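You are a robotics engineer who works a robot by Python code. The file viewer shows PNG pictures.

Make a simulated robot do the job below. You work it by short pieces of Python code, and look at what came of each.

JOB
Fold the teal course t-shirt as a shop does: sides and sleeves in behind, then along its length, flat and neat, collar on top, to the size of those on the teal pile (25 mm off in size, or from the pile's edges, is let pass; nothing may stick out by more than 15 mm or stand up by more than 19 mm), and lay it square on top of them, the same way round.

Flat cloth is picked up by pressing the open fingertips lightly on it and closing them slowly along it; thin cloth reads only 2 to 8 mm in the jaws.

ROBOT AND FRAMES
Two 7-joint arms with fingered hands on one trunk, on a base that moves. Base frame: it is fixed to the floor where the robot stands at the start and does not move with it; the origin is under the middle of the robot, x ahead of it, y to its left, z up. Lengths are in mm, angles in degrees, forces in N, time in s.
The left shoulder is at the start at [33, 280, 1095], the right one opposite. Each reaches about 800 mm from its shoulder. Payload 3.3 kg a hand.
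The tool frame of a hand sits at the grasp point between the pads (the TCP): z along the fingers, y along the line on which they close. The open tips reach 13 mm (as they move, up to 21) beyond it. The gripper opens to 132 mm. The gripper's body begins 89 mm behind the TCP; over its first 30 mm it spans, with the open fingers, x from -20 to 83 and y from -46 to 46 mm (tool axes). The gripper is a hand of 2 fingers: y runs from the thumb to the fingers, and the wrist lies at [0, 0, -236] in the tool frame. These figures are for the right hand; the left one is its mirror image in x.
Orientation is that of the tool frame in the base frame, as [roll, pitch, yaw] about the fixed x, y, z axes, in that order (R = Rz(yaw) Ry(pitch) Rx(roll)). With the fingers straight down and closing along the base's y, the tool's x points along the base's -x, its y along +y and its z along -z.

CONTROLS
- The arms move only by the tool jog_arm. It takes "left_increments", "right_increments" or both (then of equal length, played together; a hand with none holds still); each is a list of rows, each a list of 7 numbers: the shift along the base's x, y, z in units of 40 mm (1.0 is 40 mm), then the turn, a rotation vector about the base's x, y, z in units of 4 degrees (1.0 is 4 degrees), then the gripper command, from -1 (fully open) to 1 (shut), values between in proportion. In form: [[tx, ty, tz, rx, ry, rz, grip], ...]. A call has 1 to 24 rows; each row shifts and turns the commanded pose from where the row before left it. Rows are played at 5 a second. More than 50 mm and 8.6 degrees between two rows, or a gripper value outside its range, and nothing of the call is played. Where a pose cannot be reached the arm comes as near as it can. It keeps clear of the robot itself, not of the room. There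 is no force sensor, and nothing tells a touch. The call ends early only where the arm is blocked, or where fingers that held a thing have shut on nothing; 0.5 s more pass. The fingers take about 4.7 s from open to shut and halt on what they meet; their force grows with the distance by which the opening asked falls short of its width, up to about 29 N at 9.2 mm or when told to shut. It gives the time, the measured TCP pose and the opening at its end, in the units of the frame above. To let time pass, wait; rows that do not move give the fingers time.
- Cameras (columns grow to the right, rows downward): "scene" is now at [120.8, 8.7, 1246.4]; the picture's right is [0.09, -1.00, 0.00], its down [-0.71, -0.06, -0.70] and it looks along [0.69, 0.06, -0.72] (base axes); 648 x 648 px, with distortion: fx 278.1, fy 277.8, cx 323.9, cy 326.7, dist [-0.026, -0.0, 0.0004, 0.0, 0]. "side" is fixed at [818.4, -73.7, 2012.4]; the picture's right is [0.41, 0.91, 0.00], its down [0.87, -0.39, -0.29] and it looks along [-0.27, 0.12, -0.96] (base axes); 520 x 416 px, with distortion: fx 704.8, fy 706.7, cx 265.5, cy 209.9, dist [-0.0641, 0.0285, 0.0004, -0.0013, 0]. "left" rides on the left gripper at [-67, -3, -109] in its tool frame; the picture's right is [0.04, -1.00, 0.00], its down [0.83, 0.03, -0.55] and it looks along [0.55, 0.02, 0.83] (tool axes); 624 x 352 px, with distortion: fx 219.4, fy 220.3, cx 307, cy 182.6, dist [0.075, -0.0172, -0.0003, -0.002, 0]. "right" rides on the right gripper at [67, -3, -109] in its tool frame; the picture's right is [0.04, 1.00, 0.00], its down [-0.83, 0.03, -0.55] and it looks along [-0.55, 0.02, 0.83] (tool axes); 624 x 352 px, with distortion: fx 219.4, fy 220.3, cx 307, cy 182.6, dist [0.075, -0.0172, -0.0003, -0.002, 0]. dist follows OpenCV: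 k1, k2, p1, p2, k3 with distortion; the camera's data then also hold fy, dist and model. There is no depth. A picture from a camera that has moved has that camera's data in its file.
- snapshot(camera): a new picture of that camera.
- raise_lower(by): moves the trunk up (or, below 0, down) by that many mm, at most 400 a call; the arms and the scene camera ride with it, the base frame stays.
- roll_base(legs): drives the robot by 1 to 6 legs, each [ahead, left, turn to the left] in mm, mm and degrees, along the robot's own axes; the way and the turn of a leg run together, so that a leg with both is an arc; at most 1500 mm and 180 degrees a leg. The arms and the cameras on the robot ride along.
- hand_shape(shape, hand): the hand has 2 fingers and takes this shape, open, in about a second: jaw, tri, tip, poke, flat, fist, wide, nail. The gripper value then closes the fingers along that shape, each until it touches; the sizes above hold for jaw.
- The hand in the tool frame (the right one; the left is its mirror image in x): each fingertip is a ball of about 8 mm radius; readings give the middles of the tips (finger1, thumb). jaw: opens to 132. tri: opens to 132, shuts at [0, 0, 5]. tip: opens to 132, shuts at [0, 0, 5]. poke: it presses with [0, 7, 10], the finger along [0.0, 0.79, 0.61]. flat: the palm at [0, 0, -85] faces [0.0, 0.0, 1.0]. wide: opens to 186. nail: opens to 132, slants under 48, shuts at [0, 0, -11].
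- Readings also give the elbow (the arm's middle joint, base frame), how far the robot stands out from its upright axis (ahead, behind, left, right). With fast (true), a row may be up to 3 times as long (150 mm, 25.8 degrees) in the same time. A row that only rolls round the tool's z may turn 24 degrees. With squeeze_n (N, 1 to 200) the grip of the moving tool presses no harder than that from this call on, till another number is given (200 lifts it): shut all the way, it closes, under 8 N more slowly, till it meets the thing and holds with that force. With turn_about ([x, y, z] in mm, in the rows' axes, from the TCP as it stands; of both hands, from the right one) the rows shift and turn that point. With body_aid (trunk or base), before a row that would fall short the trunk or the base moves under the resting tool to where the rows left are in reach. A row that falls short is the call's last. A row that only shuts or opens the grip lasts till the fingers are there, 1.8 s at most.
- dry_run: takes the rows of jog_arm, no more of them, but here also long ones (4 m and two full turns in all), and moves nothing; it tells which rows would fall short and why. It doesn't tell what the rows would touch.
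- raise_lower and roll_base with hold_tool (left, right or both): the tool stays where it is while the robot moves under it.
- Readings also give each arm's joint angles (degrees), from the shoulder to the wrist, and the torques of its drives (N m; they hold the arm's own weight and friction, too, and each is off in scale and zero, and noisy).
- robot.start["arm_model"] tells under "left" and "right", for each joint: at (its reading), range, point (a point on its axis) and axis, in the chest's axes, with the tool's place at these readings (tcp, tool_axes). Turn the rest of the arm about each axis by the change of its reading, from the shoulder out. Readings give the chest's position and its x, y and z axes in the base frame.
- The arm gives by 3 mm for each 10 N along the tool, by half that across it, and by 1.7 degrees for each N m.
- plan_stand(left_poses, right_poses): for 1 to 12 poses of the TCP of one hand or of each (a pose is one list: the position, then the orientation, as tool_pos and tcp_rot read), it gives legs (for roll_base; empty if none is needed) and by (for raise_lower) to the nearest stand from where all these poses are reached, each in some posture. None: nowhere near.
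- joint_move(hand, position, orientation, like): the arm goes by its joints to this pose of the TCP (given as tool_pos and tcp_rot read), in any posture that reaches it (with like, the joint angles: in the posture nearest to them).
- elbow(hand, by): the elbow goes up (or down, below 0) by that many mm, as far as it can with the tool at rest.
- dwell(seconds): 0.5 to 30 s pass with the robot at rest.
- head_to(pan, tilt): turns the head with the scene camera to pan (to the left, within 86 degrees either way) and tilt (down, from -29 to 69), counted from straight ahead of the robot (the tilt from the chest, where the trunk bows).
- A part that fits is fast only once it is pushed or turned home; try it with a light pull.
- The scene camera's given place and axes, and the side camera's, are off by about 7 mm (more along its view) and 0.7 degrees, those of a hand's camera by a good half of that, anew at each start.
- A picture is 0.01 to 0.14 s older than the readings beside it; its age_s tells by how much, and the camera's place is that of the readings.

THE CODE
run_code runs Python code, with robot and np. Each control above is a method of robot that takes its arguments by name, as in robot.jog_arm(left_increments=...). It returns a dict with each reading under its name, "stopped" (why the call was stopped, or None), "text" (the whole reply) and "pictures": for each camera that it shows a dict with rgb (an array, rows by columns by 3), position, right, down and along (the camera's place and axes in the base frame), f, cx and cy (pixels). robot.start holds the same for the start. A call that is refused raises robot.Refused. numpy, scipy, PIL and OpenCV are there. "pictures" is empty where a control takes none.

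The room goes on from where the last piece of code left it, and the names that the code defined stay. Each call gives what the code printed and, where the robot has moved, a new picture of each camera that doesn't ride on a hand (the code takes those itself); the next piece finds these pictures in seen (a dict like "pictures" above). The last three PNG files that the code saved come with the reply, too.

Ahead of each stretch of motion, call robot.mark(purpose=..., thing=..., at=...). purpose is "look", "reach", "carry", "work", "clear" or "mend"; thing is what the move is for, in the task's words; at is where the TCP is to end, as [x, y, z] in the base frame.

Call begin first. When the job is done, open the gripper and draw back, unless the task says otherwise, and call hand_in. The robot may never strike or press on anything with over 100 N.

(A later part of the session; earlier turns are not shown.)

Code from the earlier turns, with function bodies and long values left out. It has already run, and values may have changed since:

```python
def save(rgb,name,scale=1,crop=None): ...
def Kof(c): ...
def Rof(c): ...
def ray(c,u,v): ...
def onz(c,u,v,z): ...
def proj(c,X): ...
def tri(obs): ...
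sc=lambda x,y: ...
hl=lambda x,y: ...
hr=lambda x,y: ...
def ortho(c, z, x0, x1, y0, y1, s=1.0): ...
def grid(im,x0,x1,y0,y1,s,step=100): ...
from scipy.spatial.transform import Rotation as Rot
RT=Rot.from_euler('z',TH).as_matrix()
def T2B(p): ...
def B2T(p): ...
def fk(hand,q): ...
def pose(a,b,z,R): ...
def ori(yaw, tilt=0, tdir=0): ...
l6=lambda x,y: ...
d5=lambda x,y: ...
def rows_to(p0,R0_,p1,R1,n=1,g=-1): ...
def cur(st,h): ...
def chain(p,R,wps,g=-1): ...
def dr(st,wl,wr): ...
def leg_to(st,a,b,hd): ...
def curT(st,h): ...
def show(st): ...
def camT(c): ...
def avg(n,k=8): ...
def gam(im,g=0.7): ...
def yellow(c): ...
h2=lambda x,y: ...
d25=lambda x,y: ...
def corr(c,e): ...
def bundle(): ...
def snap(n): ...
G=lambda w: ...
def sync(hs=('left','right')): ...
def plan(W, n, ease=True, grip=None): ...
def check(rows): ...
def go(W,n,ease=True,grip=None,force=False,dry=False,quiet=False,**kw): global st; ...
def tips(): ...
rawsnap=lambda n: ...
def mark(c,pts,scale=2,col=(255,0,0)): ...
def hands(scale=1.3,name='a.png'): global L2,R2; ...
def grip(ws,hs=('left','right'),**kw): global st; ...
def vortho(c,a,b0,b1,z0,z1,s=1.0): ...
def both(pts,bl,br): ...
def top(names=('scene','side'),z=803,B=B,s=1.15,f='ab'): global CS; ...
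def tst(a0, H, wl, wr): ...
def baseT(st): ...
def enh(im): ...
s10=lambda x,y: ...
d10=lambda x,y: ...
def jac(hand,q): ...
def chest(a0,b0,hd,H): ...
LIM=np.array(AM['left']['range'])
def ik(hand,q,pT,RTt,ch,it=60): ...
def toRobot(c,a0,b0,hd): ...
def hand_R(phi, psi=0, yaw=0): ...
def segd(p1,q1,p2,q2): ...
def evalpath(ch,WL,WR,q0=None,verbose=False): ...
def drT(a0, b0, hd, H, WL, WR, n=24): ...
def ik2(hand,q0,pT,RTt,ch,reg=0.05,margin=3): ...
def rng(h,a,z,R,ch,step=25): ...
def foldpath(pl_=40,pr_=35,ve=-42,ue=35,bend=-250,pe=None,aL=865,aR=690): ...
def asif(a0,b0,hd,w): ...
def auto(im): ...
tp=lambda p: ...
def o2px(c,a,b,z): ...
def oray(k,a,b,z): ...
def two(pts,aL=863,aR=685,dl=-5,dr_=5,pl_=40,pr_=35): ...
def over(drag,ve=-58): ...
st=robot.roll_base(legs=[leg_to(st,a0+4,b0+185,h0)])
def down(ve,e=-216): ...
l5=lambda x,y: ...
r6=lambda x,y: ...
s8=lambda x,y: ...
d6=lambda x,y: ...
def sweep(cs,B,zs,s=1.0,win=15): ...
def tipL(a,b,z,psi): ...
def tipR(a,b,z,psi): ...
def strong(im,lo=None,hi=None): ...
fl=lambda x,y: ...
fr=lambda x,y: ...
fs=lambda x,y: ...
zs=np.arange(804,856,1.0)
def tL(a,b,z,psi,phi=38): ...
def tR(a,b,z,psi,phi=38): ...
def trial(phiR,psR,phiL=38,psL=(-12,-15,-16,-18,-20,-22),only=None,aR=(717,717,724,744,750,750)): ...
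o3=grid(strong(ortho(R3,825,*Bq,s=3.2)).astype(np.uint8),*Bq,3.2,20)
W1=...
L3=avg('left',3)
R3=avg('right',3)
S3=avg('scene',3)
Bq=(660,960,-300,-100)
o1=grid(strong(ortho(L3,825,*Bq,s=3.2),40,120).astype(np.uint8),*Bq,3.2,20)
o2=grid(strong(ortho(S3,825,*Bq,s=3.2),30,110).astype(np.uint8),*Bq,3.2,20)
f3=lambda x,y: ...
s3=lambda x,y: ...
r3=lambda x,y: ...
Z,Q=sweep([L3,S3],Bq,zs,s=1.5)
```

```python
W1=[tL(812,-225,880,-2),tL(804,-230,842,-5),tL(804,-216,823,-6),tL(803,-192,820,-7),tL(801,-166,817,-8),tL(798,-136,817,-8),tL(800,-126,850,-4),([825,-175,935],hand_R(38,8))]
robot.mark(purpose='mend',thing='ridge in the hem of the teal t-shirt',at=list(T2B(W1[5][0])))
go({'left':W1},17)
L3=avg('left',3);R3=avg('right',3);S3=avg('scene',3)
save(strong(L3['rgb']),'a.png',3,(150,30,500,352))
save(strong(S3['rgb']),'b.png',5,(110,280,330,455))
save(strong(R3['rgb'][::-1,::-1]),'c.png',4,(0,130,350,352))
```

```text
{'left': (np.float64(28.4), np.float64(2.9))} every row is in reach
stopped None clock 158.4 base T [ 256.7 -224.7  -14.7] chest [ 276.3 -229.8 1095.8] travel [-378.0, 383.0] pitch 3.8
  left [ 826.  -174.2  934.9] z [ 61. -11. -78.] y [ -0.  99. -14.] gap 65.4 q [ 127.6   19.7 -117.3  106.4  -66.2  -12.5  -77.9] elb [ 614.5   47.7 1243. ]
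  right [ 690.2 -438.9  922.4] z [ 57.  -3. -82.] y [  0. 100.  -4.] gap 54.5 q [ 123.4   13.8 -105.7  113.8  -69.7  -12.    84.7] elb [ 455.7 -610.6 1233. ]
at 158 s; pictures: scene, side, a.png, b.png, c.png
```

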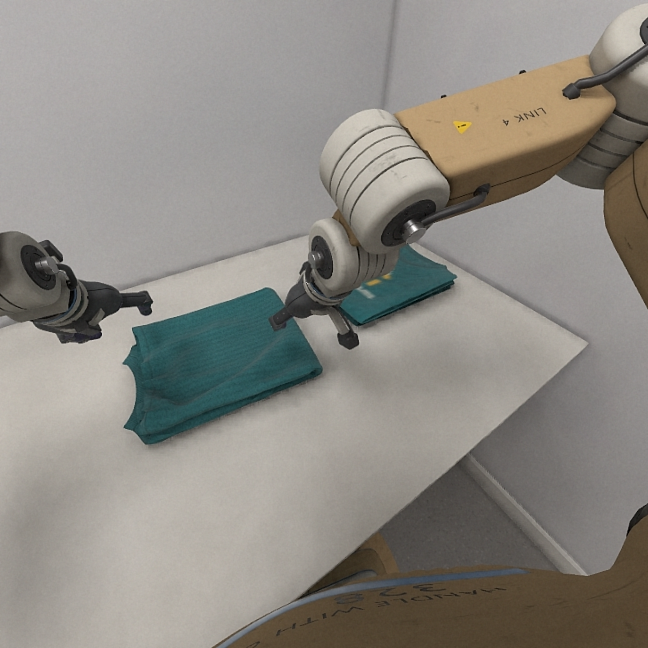

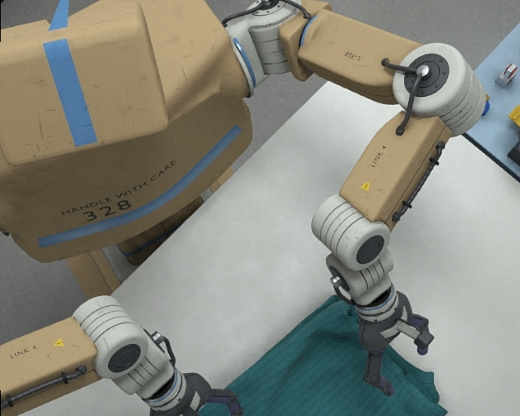

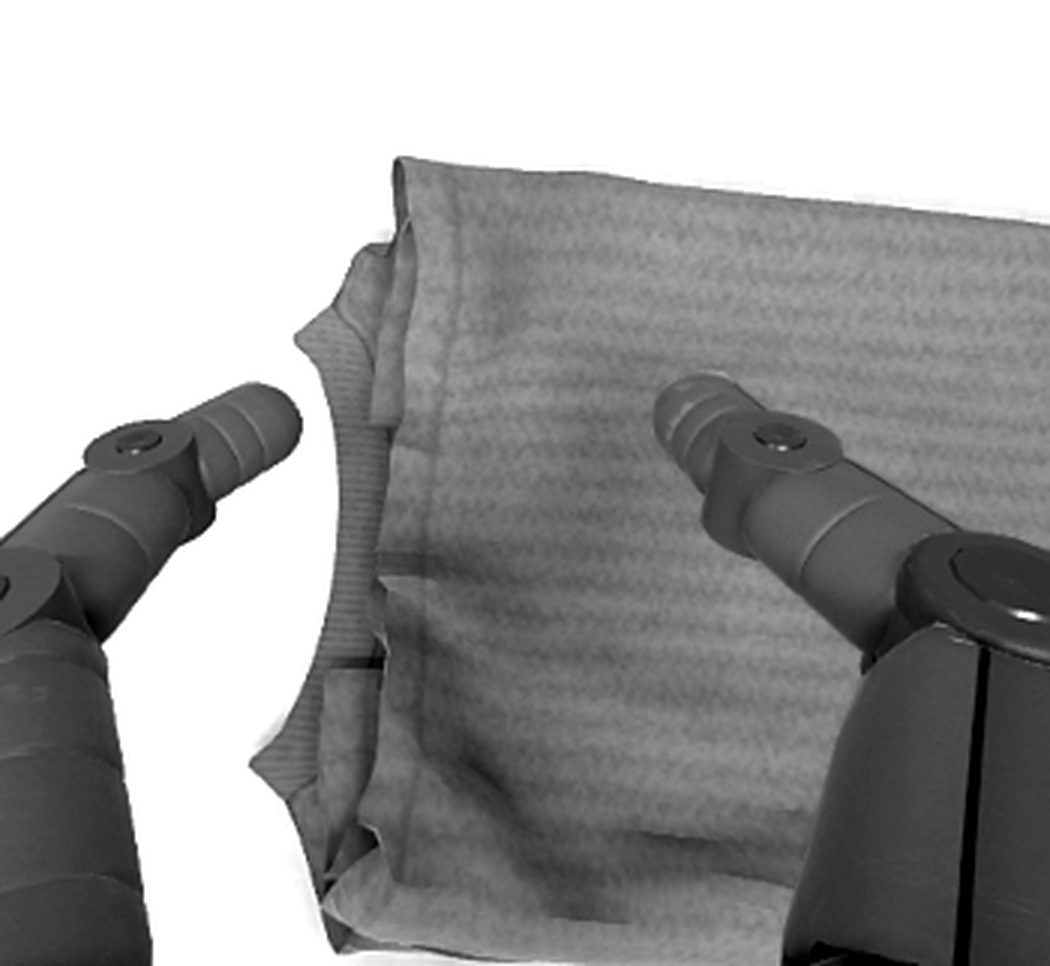

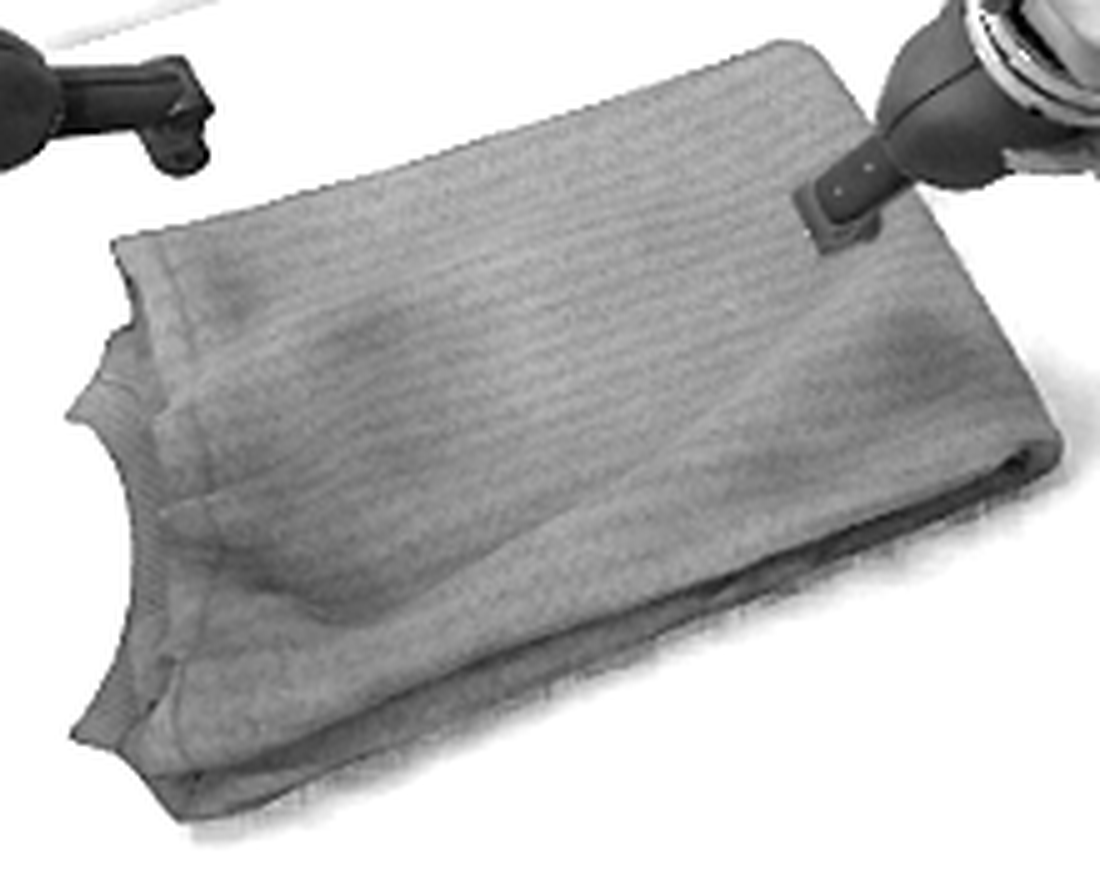

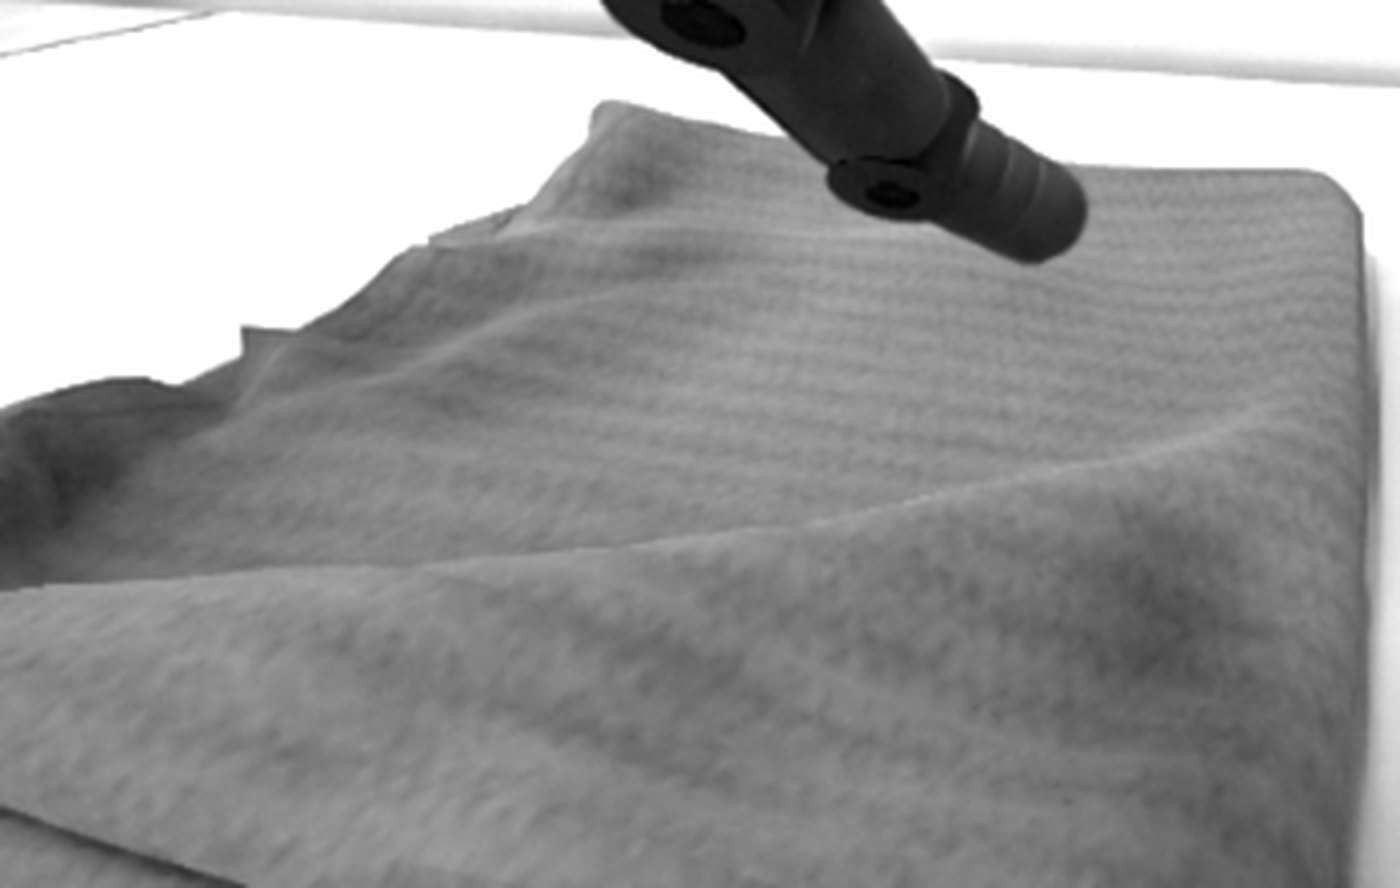

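```python
import re
print(LIM)
def drT2(a0,b0,hd,H,WL,WR,ks):
    a1,b1,h1=baseT(st);H1=384-st['trunk travel left (down, up)'][1]
    Rz=Rot.from_euler('z',h1-hd,degrees=True).as_matrix()
    f=lambda w:(Rz@(np.array(w[0],float)-[a0,b0,H])+[a1,b1,H1],Rz@w[1])
    kw={}
    for h,W in (('left',WL),('right',WR)):
        p,R=cur(st,h); kw[h+'_increments']=chain(p,R,[(RT@f(w)[0],RT@f(w)[1],k) for w,k in zip(W,ks)],G(45))
    t=robot.dry_run(**kw)['text']
    out={}
    for h in ('left','right'):
        m=re.search(h+r' hand would fall short: row ([\d, ]+)\(row \d+: ([^;]*)',t)
        out[h]=([int(x) for x in m.group(1).replace(',',' ').split()],m.group(2)) if m else ([],'')
    return out,t
def window(hd,z,psL,psR,aL=908,aR=738,H=0,phL=42,phR=38,a0=260,bs=np.arange(-60,-481,-20)):
    WL=[([aL,b,z],hand_R(phL,psL)) for b in bs];WR=[([aR,b,z],hand_R(phR,psR)) for b in bs]
    o,t=drT2(a0,0,hd,H,WL,WR,[3]+[1]*(len(bs)-1))
    r={}
    for h in o:
        ok=[int(b) for i,b in enumerate(bs) if i+3 not in o[h][0]]
        r[h]=(ok[0],ok[-1]) if ok else None
    return r
for hd in (-30,-40):
    for z in (1140,1000,860):
        print(hd,z,[ (ps,window(hd,z,ps,ps)) for ps in (0,25,50)])
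```

```text
[[ -66.  170.]
 [ -23.  147.]
 [-147.  147.]
 [   2.  144.]
 [ -84.   84.]
 [-115.  115.]
 [-172.  172.]]
-30 1140 [(0, {'left': (-60, -100), 'right': (-180, -480)}), (25, {'left': (-60, -200), 'right': (-300, -480)}), (50, {'left': (-60, -320), 'right': (-380, -480)})]
-30 1000 [(0, {'left': (-60, -200), 'right': (-160, -480)}), (25, {'left': (-60, -260), 'right': (-280, -480)}), (50, {'left': (-60, -340), 'right': (-380, -480)})]
-30 860 [(0, {'left': (-60, -220), 'right': (-140, -480)}), (25, {'left': (-60, -280), 'right': (-260, -480)}), (50, {'left': (-60, -340), 'right': (-360, -480)})]
-40 1140 [(0, {'left': (-60, -160), 'right': None}), (25, {'left': (-60, -280), 'right': None}), (50, {'left': (-60, -380), 'right': None})]
-40 1000 [(0, {'left': (-60, -220), 'right': (-260, -480)}), (25, {'left': (-60, -320), 'right': (-360, -480)}), (50, {'left': (-60, -400), 'right': (-440, -480)})]
-40 860 [(0, {'left': (-60, -240), 'right': (-220, -480)}), (25, {'left': (-60, -360), 'right': (-340, -480)}), (50, {'left': (-60, -400), 'right': (-420, -480)})]
at 158 s; pictures: scene, side
```

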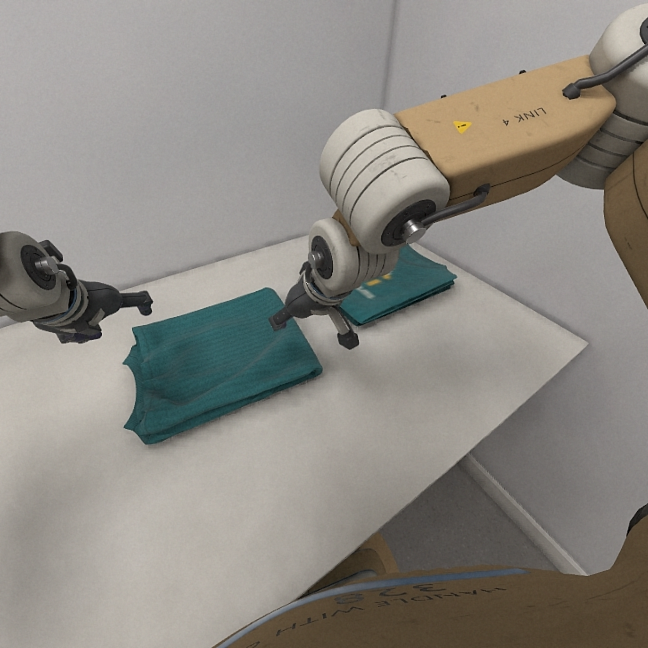

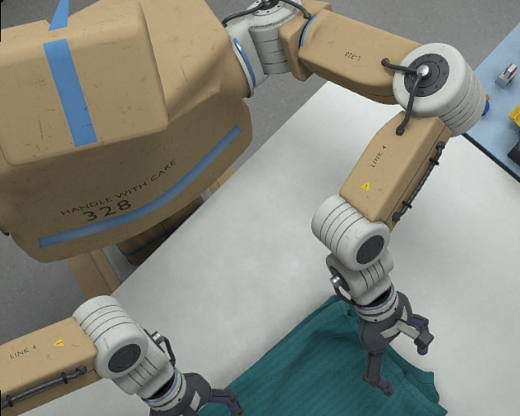

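```python
D3=avg('side',3)
Bq=(600,990,-680,-340)
ims=[grid(gam(ortho(c,812,*Bq,s=2),.7),*Bq,2,20) for c in (R3,S3,L3)]
save(np.hstack(ims),'a.png')
save(gam(R3['rgb'][::-1,::-1],.7),'b.png',2.5)
print(R3['position'],L3['position'])
```

```text
[ 573.4 -440.2  975.3] [ 812.6 -158.5 1052.8]
at 158 s; pictures: b.png
```

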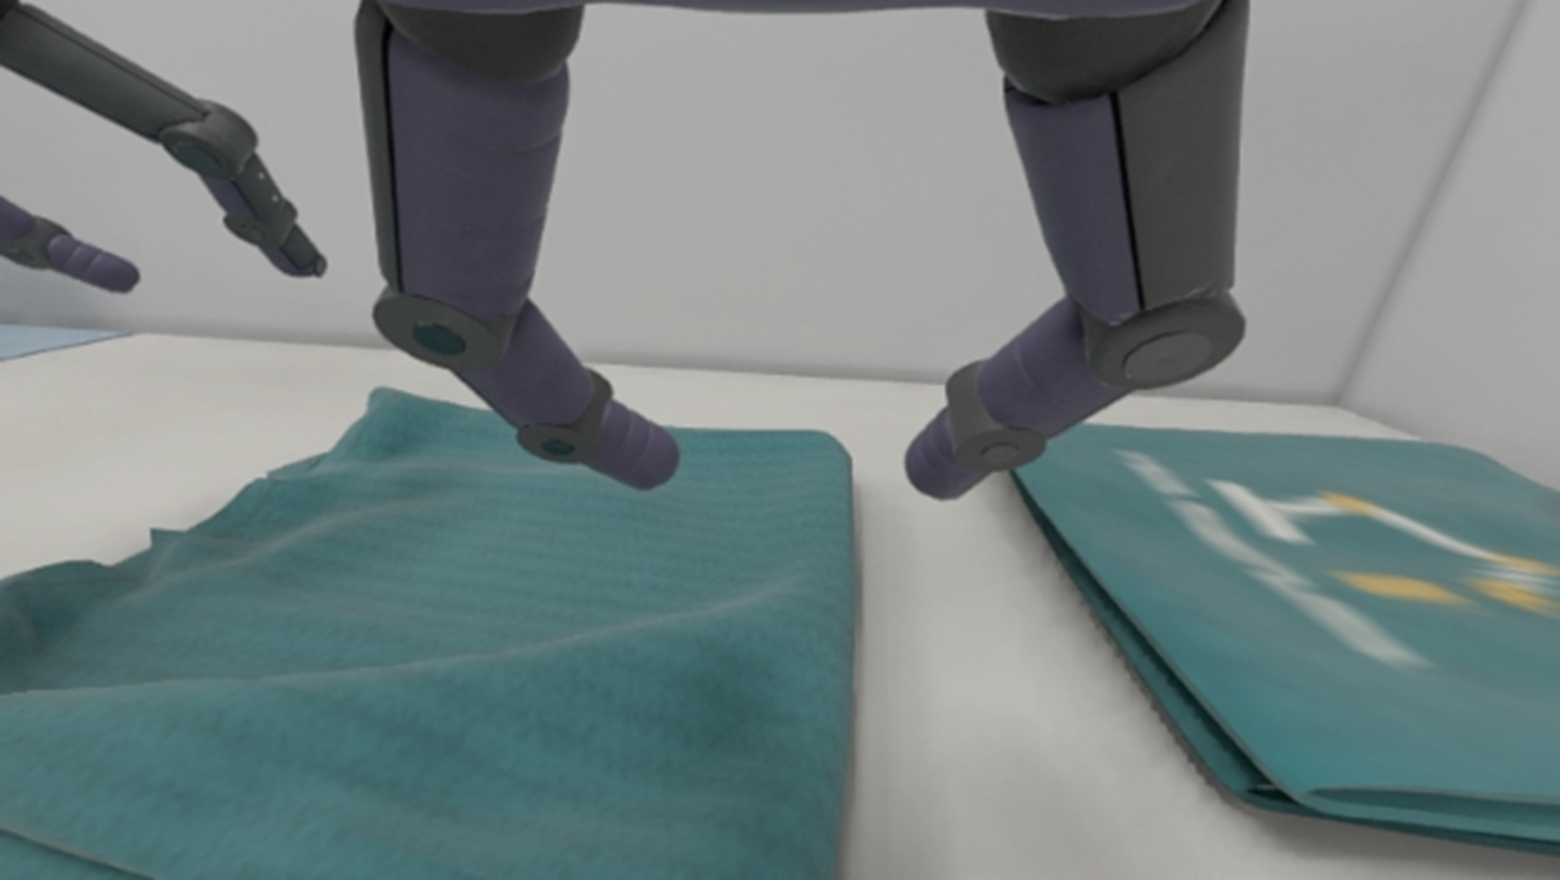

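```python
rr=lambda x,y:(R3,623-(x/2.5-.3),351-(y/2.5-.3))
for x,y in [(850,465),(855,560),(854,650),(848,750),(838,870),(825,433)]:
    print((x,y),onz(*rr(x,y),812).round(1))
for x,y in [(1012,472),(1100,580),(1280,795),(1310,790),(1555,800),(1240,800),(1085,425),(1440,443)]:
    print('pile',(x,y),onz(*rr(x,y),829).round(1))
save(np.hstack(ims[:2]),'a.png')
def seq(a0,b0,hd,H,pts,ks):
    WL=[([al,b,z],hand_R(pl,ul)) for (al,ar,b,z,ul,ur,pl,pr) in pts];WR=[([ar,b,z],hand_R(pr,ur)) for (al,ar,b,z,ul,ur,pl,pr) in pts]
    return drT2(a0,b0,hd,H,WL,WR,ks)[0]
# pick and lift
print(seq(258,-262,-30,0,[(850,695,-445,900,0,0,40,35),(850,695,-445,815,-5,-5,40,35),(850,695,-450,900,5,0,40,35),(860,705,-490,1050,30,8,40,35),(875,720,-540,1170,52,18,42,35),(900,745,-620,1195,66,25,45,38)],[3,3,3,5,5,5]))
print(seq(258,-565,-30,0,[(900,745,-800,1100,50,15,45,38),(900,745,-923,1195,66,25,45,38),(900,745,-915,1140,64,25,45,38),(900,745,-800,1030,50,12,42,38),(900,745,-685,920,45,-10,42,38)],[3,3,3,6,6]))
print(seq(258,-335,-30,0,[(900,745,-600,920,45,-10,42,38),(900,745,-685,920,55,-10,42,38),(900,745,-600,850,35,25,42,38),(900,745,-560,870,35,18,42,38)],[3,3,8,4]))
```

```text
(850, 465) [ 911.  -479.2  812. ]
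(855, 560) [ 804.  -473.9  812. ]
(854, 650) [ 745.2 -468.6  812. ]
(848, 750) [ 703.  -463.2  812. ]
(838, 870) [ 669.7 -458.1  812. ]
(825, 433) [ 964.5 -463.7  812. ]
pile (1012, 472) [ 880.4 -573.5  829. ]
pile (1100, 580) [ 778.6 -575.5  829. ]
pile (1280, 795) [ 688.3 -578.1  829. ]
pile (1310, 790) [ 690.6 -587.7  829. ]
pile (1555, 800) [ 694.2 -655.1  829. ]
pile (1240, 800) [ 685.7 -565.9  829. ]
pile (1085, 425) [ 969.8 -657.3  829. ]
pile (1440, 443) [ 975.2 -904.5  829. ]
{'left': ([6], "the arm would meet the robot's body"), 'right': ([19, 20, 21, 24], "the arm would meet the robot's body")}
{'left': ([6], "the arm would meet the robot's body"), 'right': ([3, 4, 6], "the arm would meet the robot's body")}
{'left': ([], ''), 'right': ([], '')}
at 158 s; pictures: scene, side, a.png
```

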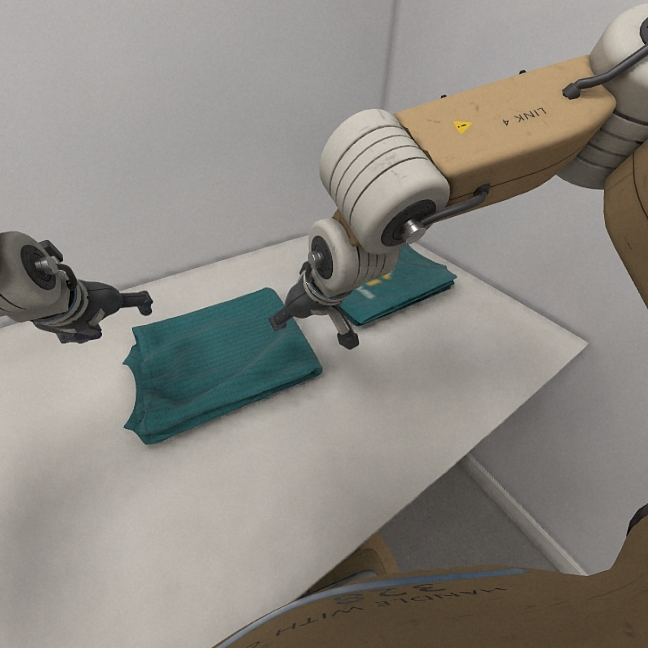

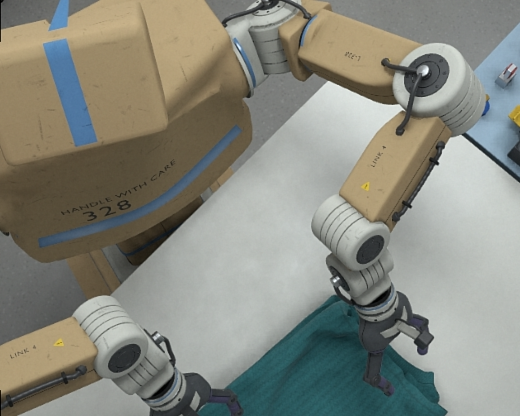

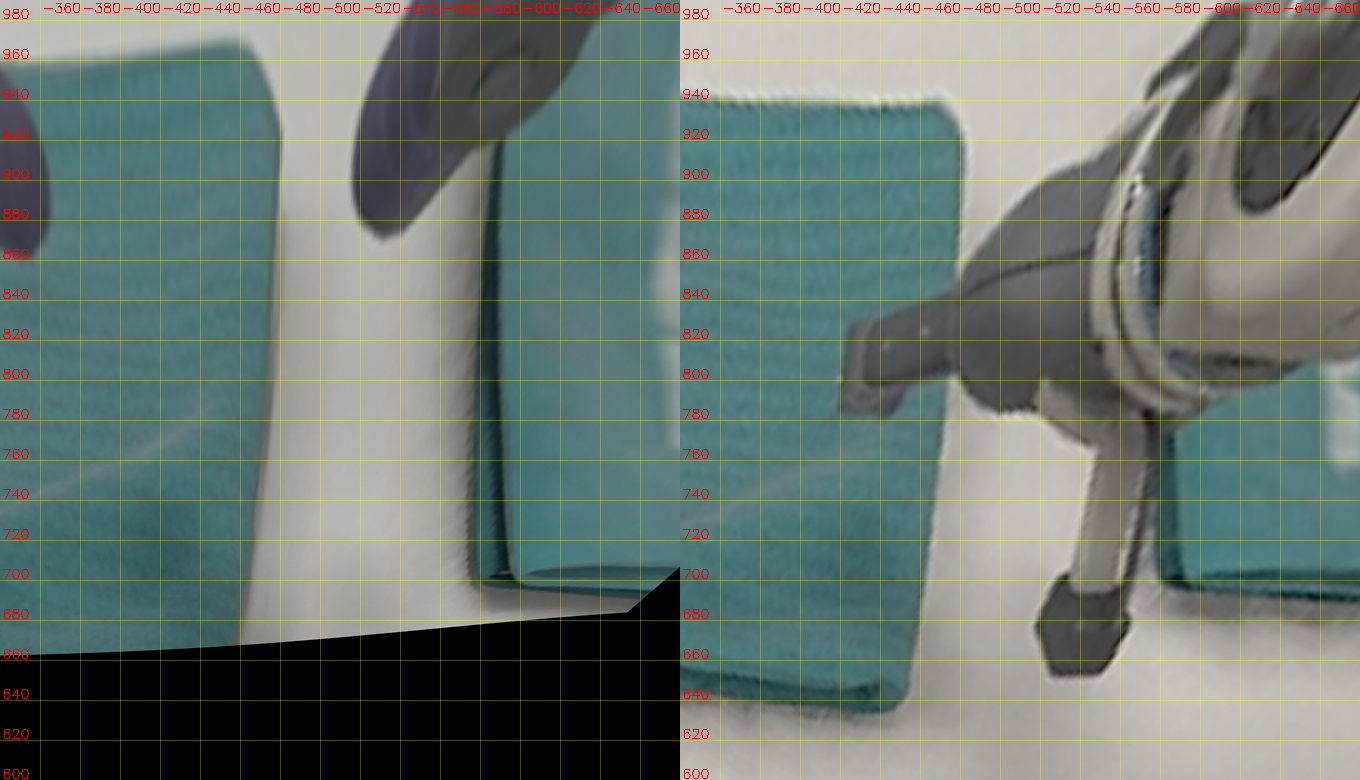

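```python
def seq2(a0,b0,hd,H,pts,ks,full=False):
    WL=[([al,bl,z],hand_R(pl,ul)) for (al,ar,bl,br,z,ul,ur,pl,pr) in pts];WR=[([ar,br,z],hand_R(pr,ur)) for (al,ar,bl,br,z,ul,ur,pl,pr) in pts]
    o,t=drT2(a0,b0,hd,H,WL,WR,ks)
    return t[:700] if full else {h:o[h][0] for h in o}
for b0 in (-262,-290,-320):
  for ar in (698,688):
    print(b0,ar,seq2(258,b0,-30,0,[(858,ar,-460,-445,900,0,0,40,35),(858,ar,-460,-445,815,-6,-6,40,35)],[4,4]))
print(seq2(258,-262,-30,0,[(858,698,-460,-445,900,0,0,40,35),(858,698,-460,-445,815,-6,-6,40,35)],[4,4],True))
for H in (0,100,180):
  for ur in (0,15,30):
    print('H',H,'ur',ur,[seq2(258,-565,-30,H,[(900,740,-800,-800,1000+H,50,5,42,38),(900,740,b,b,z,ul,ur,pl,38),(900,740,-915,-915,1140,ul-3,ur,pl,38)],[4,6,3]) for b,z,ul,pl in [(-923,1190,60,45),(-923,1190,70,50)]])
```

```text
-262 698 {'left': [4, 7], 'right': []}
-262 688 {'left': [4, 7], 'right': []}
-290 698 {'left': [], 'right': []}
-290 688 {'left': [], 'right': []}
-320 698 {'left': [], 'right': [4]}
-320 688 {'left': [], 'right': []}
left hand would fall short: row 4, 7 (row 4: the arm would meet the robot's body; short by 6.0 mm and 1.0 degrees; another posture of the arm reaches the last pose; with body_aid the robot looks for a place from which the rows are in reach)
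left fingertips at the last pose, as now bent (base frame): [[895.0, 143.0, 817.0], [945.0, 78.0, 809.0]]
right fingertips at the last pose, as now bent (base frame): [[763.0, 51.0, 816.0], [807.0, -4.0, 808.0]]
H 0 ur 0 [{'left': [10], 'right': []}, {'left': [], 'right': []}]
H 0 ur 15 [{'left': [10], 'right': []}, {'left': [], 'right': []}]
H 0 ur 30 [{'left': [10], 'right': []}, {'left': [], 'right': []}]
H 100 ur 0 [{'left': [], 'right': []}, {'left': [], 'right': []}]
H 100 ur 15 [{'left': [], 'right': []}, {'left': [], 'right': []}]
H 100 ur 30 [{'left': [], 'right': []}, {'left': [], 'right': []}]
H 180 ur 0 [{'left': [], 'right': []}, {'left': [], 'right': []}]
H 180 ur 15 [{'left': [], 'right': []}, {'left': [], 'right': []}]
H 180 ur 30 [{'left': [], 'right': []}, {'left': [], 'right': []}]
at 158 s; pictures: scene, side
```

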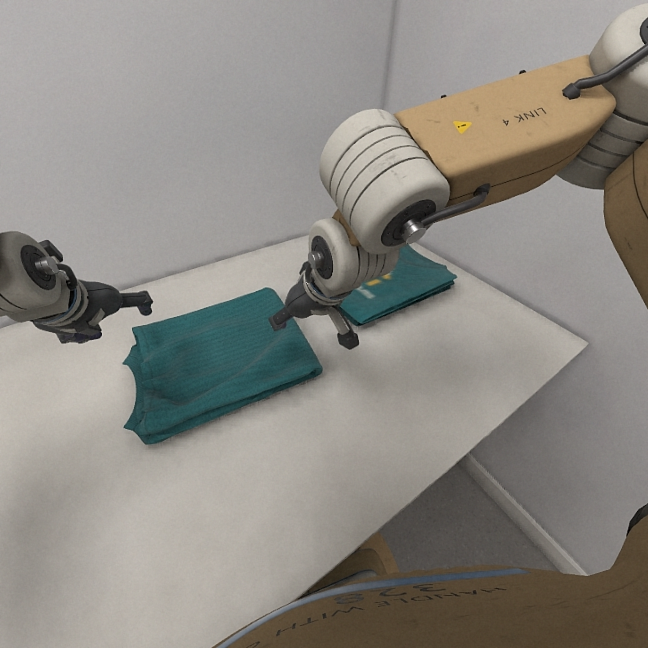

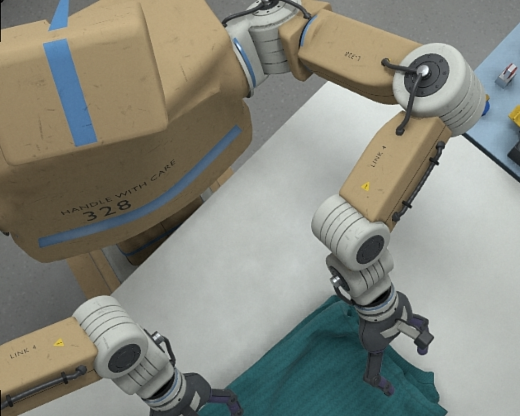

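```python
print(seq2(258,-297,-30,0,[(858,698,-460,-445,900,0,0,40,35),(858,698,-460,-445,815,-6,-6,40,35),(860,700,-475,-465,900,8,-4,40,35),(872,712,-512,-508,1050,30,0,42,36),(885,725,-560,-560,1150,52,8,46,37),(895,735,-600,-600,1195,62,12,48,38),(902,742,-655,-655,1195,70,20,50,38)],[3,2,3,4,4,4,4]))
leg=leg_to(st,258,-297,-30);print(leg)
robot.mark(purpose='reach',thing='fold end of the folded teal t-shirt',at=list(T2B([858,-460,815])))
st=robot.roll_base(legs=[leg],hold_tool='right');sync();show(st)
L4=avg('left',3);R4=avg('right',3);S4=avg('scene',3)
save(gam(np.vstack([L4['rgb'],R4['rgb'][::-1,::-1]]),.7),'a.png',1.7)
```

```text
{'left': [24], 'right': [20]}
[28.832074672556754, -66.5850542222329, -15.286017691085835]
stopped None clock 161.0 base T [ 258.9 -287.9  -28.3] chest [ 276.7 -297.4 1095.6] travel [-378.0, 383.0] pitch 3.8
  left [ 823.9 -372.6  934.8] z [ 57. -25. -78.] y [ 23.  96. -14.] gap 65.4 q [ 127.6   19.8 -117.3  106.6  -66.1  -12.6  -77.9] elb [ 671.2 -107.8 1243. ]
  right [ 690.  -438.5  922.2] z [ 57.  -3. -82.] y [  0. 100.  -4.] gap 54.5 q [ 121.3  -11.  -101.5   90.5  -65.4   -7.3   75.3] elb [ 417.3 -598.6 1221. ]
at 161 s; pictures: scene, side, a.png
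```

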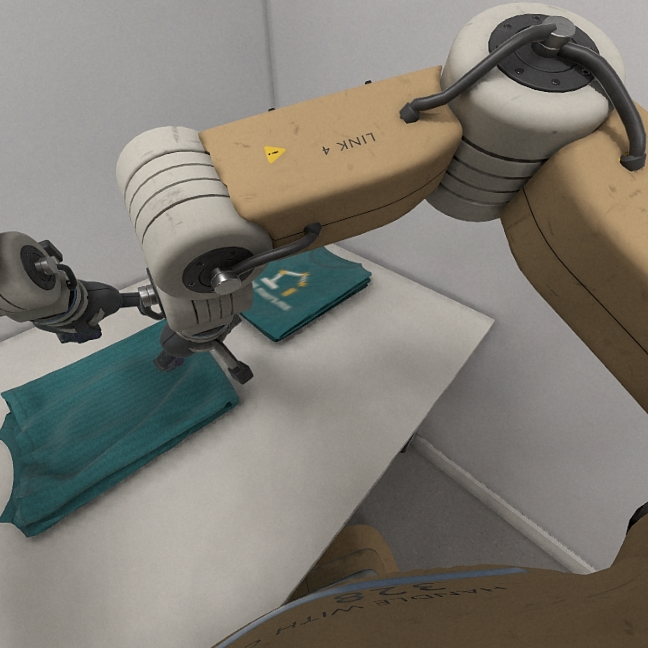

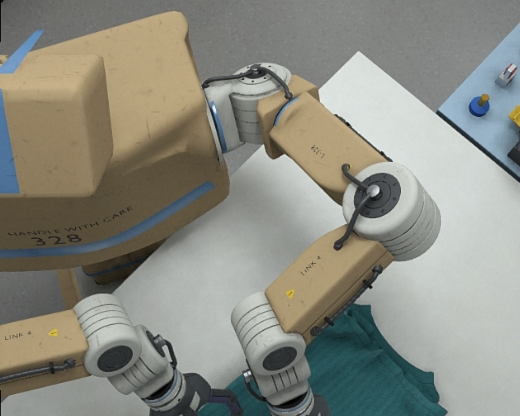

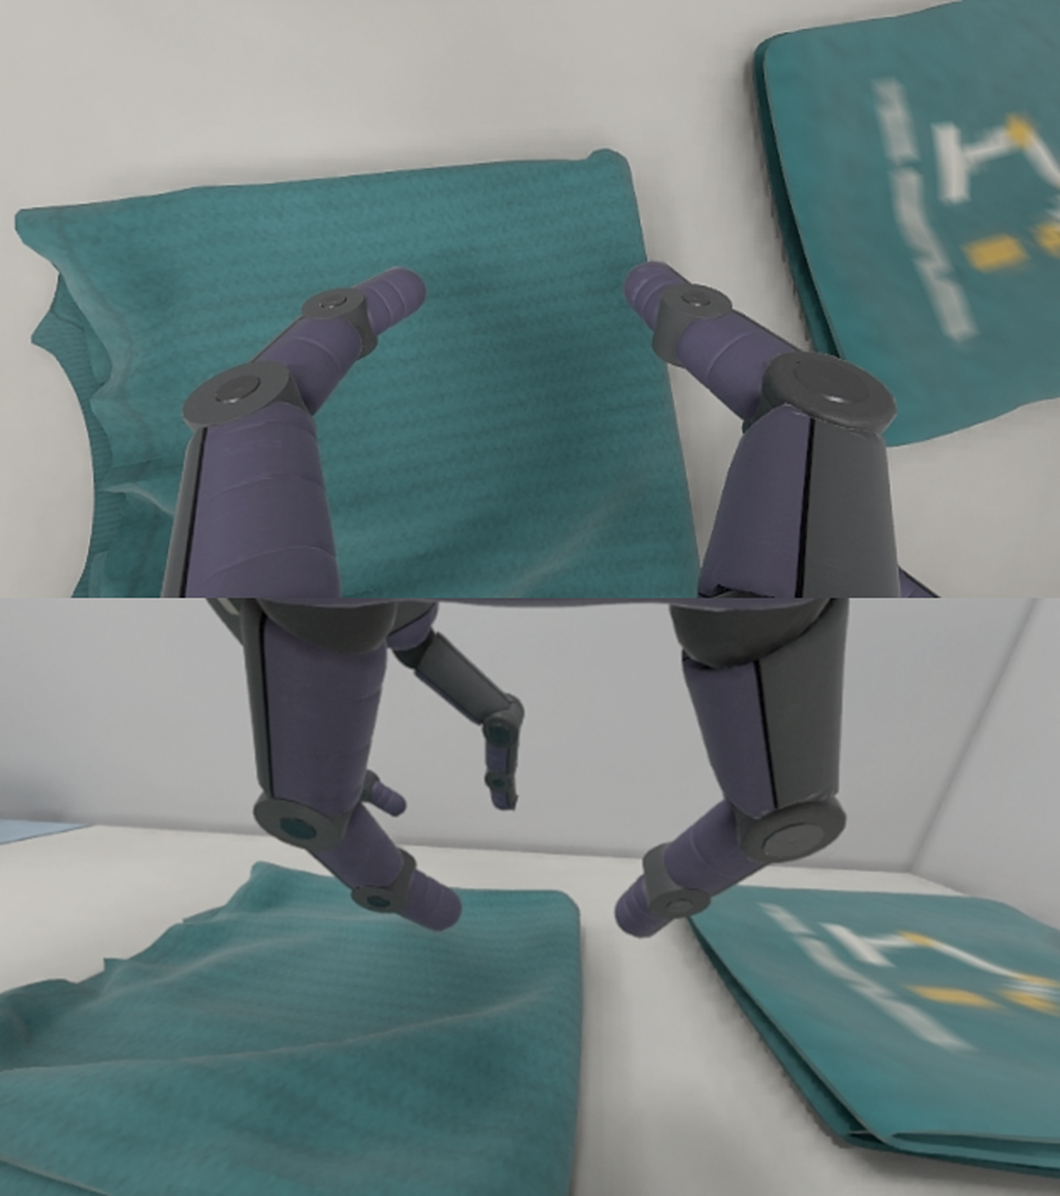

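```python
def fin(F,w,phi,psi,yaw=-5):
    R=hand_R(phi,psi,yaw); return (np.array(F,float)-R@np.array([0,w/2+7.4,5.]),R)
FL=np.array([861,-439,817.]);FR=np.array([702,-424.5,817.5])
for nm,F,ph,ps in (('L',FL,40,-8),('R',FR,35,-8.5)):
    p,R=fin(F,42,ph,ps);print(nm,p,'thumb',p+R@[0,-30.3,5])
W={'left':[fin(FL+[-8,12,70],42,40,-2,-8),fin(FL+[0,0,25],42,40,-8),fin(FL,42,40,-8)],'right':[fin(FR+[-2,5,65],42,35,-5,-3),fin(FR+[0,0,25],42,35,-8.5),fin(FR,42,35,-8.5)]}
ok=go(W,10,dry=True,grip={'left':G(42),'right':G(42)})
```

```text
L [ 855.9 -467.3  815.3] thumb [ 857.1 -496.4  805.6]
R [ 697.1 -452.9  816. ] thumb [ 697.8 -481.9  806. ]
{'left': (np.float64(22.7), np.float64(3.6)), 'right': (np.float64(19.6), np.float64(2.0))} left hand would fall short: row 6, 7, 8 (row 6: the arm would meet the robot's body; short by 6.0 mm and 1.0 degrees; another posture of the arm reaches the last pose; with body_aid the robot looks for a place from which the rows are in reach)
at 161 s; pictures: scene, side
```

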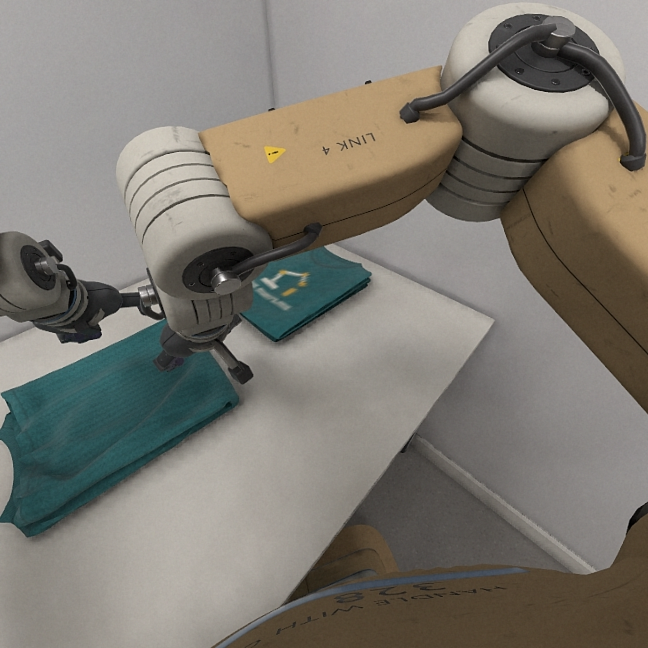

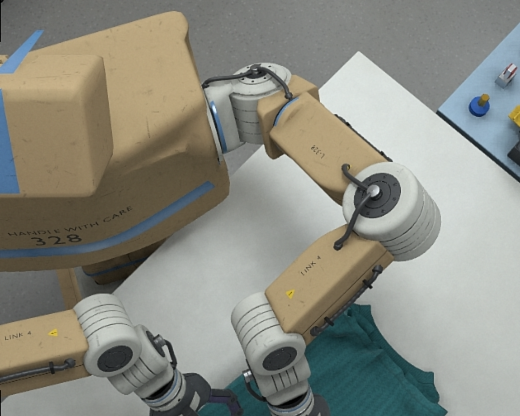

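```python
def HR(phi,psi,yaw=0): return Rot.from_euler('z',yaw,degrees=True).as_matrix()@hand_R(phi,psi)
def fin(F,w,phi,psi,yaw=-5):
    R=HR(phi,psi,yaw); return (np.array(F,float)-R@np.array([0,w/2+7.4,5.]),R)
for nm,F,ph,ps in (('L',FL,40,-8),('R',FR,35,-8.5)):
    p,R=fin(F,42,ph,ps);print(nm,p,'thumb',p+R@[0,-30.3,5])
W={'left':[fin(FL+[-8,20,70],42,40,0,-8),fin(FL+[0,1,25],42,40,-6),fin(FL,42,40,-8)],'right':[fin(FR+[-2,-3,65],42,35,-5,-3),fin(FR+[0,0,25],42,35,-8.5),fin(FR,42,35,-8.5)]}
ok=go(W,10,dry=True,grip={'left':G(42),'right':G(42)})
if ok:
    robot.mark(purpose='reach',thing='fold end of the folded teal t-shirt',at=list(T2B(W['left'][-1][0])))
    go(W,10,grip={'left':G(42),'right':G(42)});tips()
    L5=avg('left',3);R5=avg('right',3)
    save(gam(np.vstack([L5['rgb'],R5['rgb'][::-1,::-1]]),.7),'a.png',1.7)
```

```text
L [ 855.3 -467.3  816.8] thumb [ 855.9 -496.9  808.8]
R [ 696.6 -452.8  817.4] thumb [ 696.9 -482.3  808.8]
{'left': (np.float64(21.1), np.float64(2.5)), 'right': (np.float64(17.6), np.float64(1.7))} left hand would fall short: row 8 (row 8: the arm would meet the robot's body; short by 9.0 mm and 1.0 degrees; another posture of the arm reaches the last pose; with body_aid the robot looks for a place from which the rows are in reach)
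at 161 s; pictures: scene, side
```

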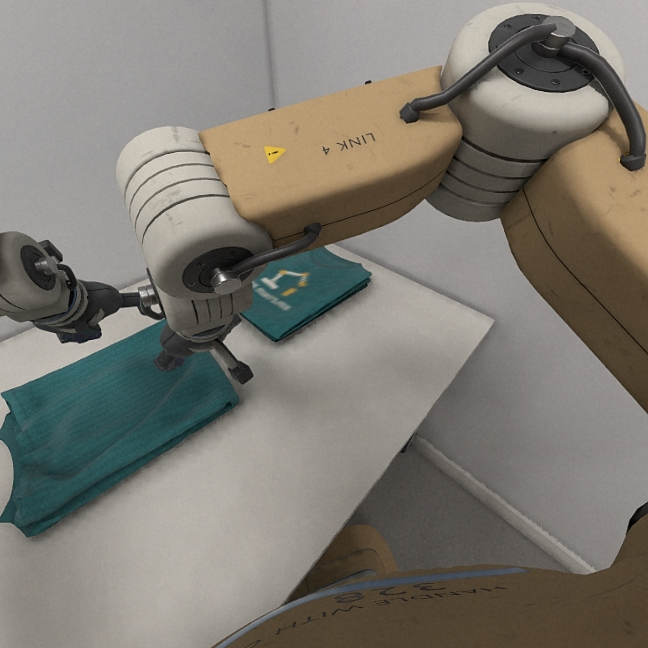

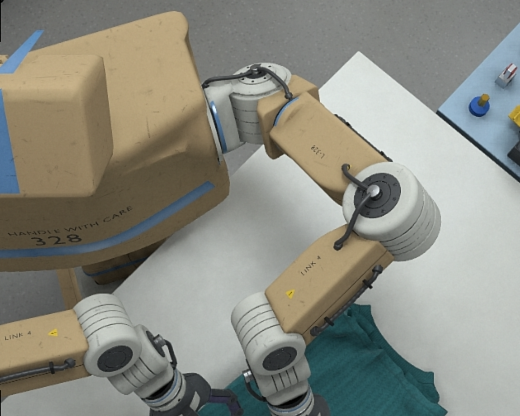

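```python
best=None
for phi,psi,yaw in [(37,-7,-8),(40,-7,-9),(43,-7,-9),(34,-7,-8),(40,-5,-10)]:
    W={'left':[fin(FL+[-8,20,70],42,phi,2,yaw-2),fin(FL+[0,2,25],42,phi,psi+4,yaw),fin(FL+[0,0,-.5],42,phi,psi,yaw)],'right':[fin(FR+[-2,-3,65],42,35,-5,-3),fin(FR+[0,0,25],42,35,-8.5),fin(FR,42,35,-8.5)]}
    print(phi,psi,yaw,end=' ')
    if go(W,10,dry=True,grip={'left':G(42),'right':G(42)}): best=(phi,psi,yaw);break
if best:
    robot.mark(purpose='reach',thing='fold end of the folded teal t-shirt',at=list(T2B(W['left'][-1][0])))
    go(W,10,grip={'left':G(42),'right':G(42)});tips()
    L5=avg('left',3);R5=avg('right',3)
    save(gam(np.vstack([L5['rgb'],R5['rgb'][::-1,::-1]]),.7),'a.png',1.7)
```

```text
37 -7 -8 {'left': (np.float64(21.1), np.float64(2.3)), 'right': (np.float64(17.5), np.float64(1.7))} left hand would fall short: row 10 (row 10: the arm would meet the robot's body; short by 3.0 mm and 0.0 degrees; the last pose is in reach with the trunk moved by -50.0 mm; with body_aid the robot looks for a place from which the rows are in reach)
40 -7 -9 {'left': (np.float64(21.1), np.float64(2.3)), 'right': (np.float64(17.5), np.float64(1.7))} every row is in reach
{'left': (np.float64(21.1), np.float64(2.3)), 'right': (np.float64(17.5), np.float64(1.7))} every row is in reach
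stopped None clock 163.5 base T [ 258.2 -289.1  -28.3] chest [ 275.9 -298.7 1096.7] travel [-378.0, 383.0] pitch 3.8
  left [ 853.  -468.3  818.6] z [ 65.  -1. -76.] y [15. 98. 12.] gap 42.9 q [ 101.3  -15.9 -124.6   47.5  -69.6  -10.8  -96.3] elb [ 615.1 -278.5 1117. ]
  right [ 696.6 -454.3  819.6] z [ 58.   7. -81.] y [ 9. 99. 15.] gap 41.8 q [ 104.2   -4.8 -108.6   92.   -52.8  -22.    74.5] elb [ 431.2 -642.6 1141. ]
  left tool [[-0.7, 29.1, 5.4], [0.3, -29.1, 4.2]] T [[861.5, -440.0, 818.5], [851.1, -496.8, 811.6]] off cmd [-0.3 -1.5  1.8] tq [9.23, 0.02, 3.15, -1.32, 0.07, -0.33, 0.03]
  right tool [[-0.5, 29.0, 5.9], [0.1, -28.2, 5.6]] T [[703.0, -425.4, 819.4], [697.2, -481.7, 810.9]] off cmd [-0.1 -1.5  2.2] tq [11.31, 1.4, 3.75, -1.09, 0.18, 0.23, 0.0]
at 163 s; pictures: scene, side, a.png
```

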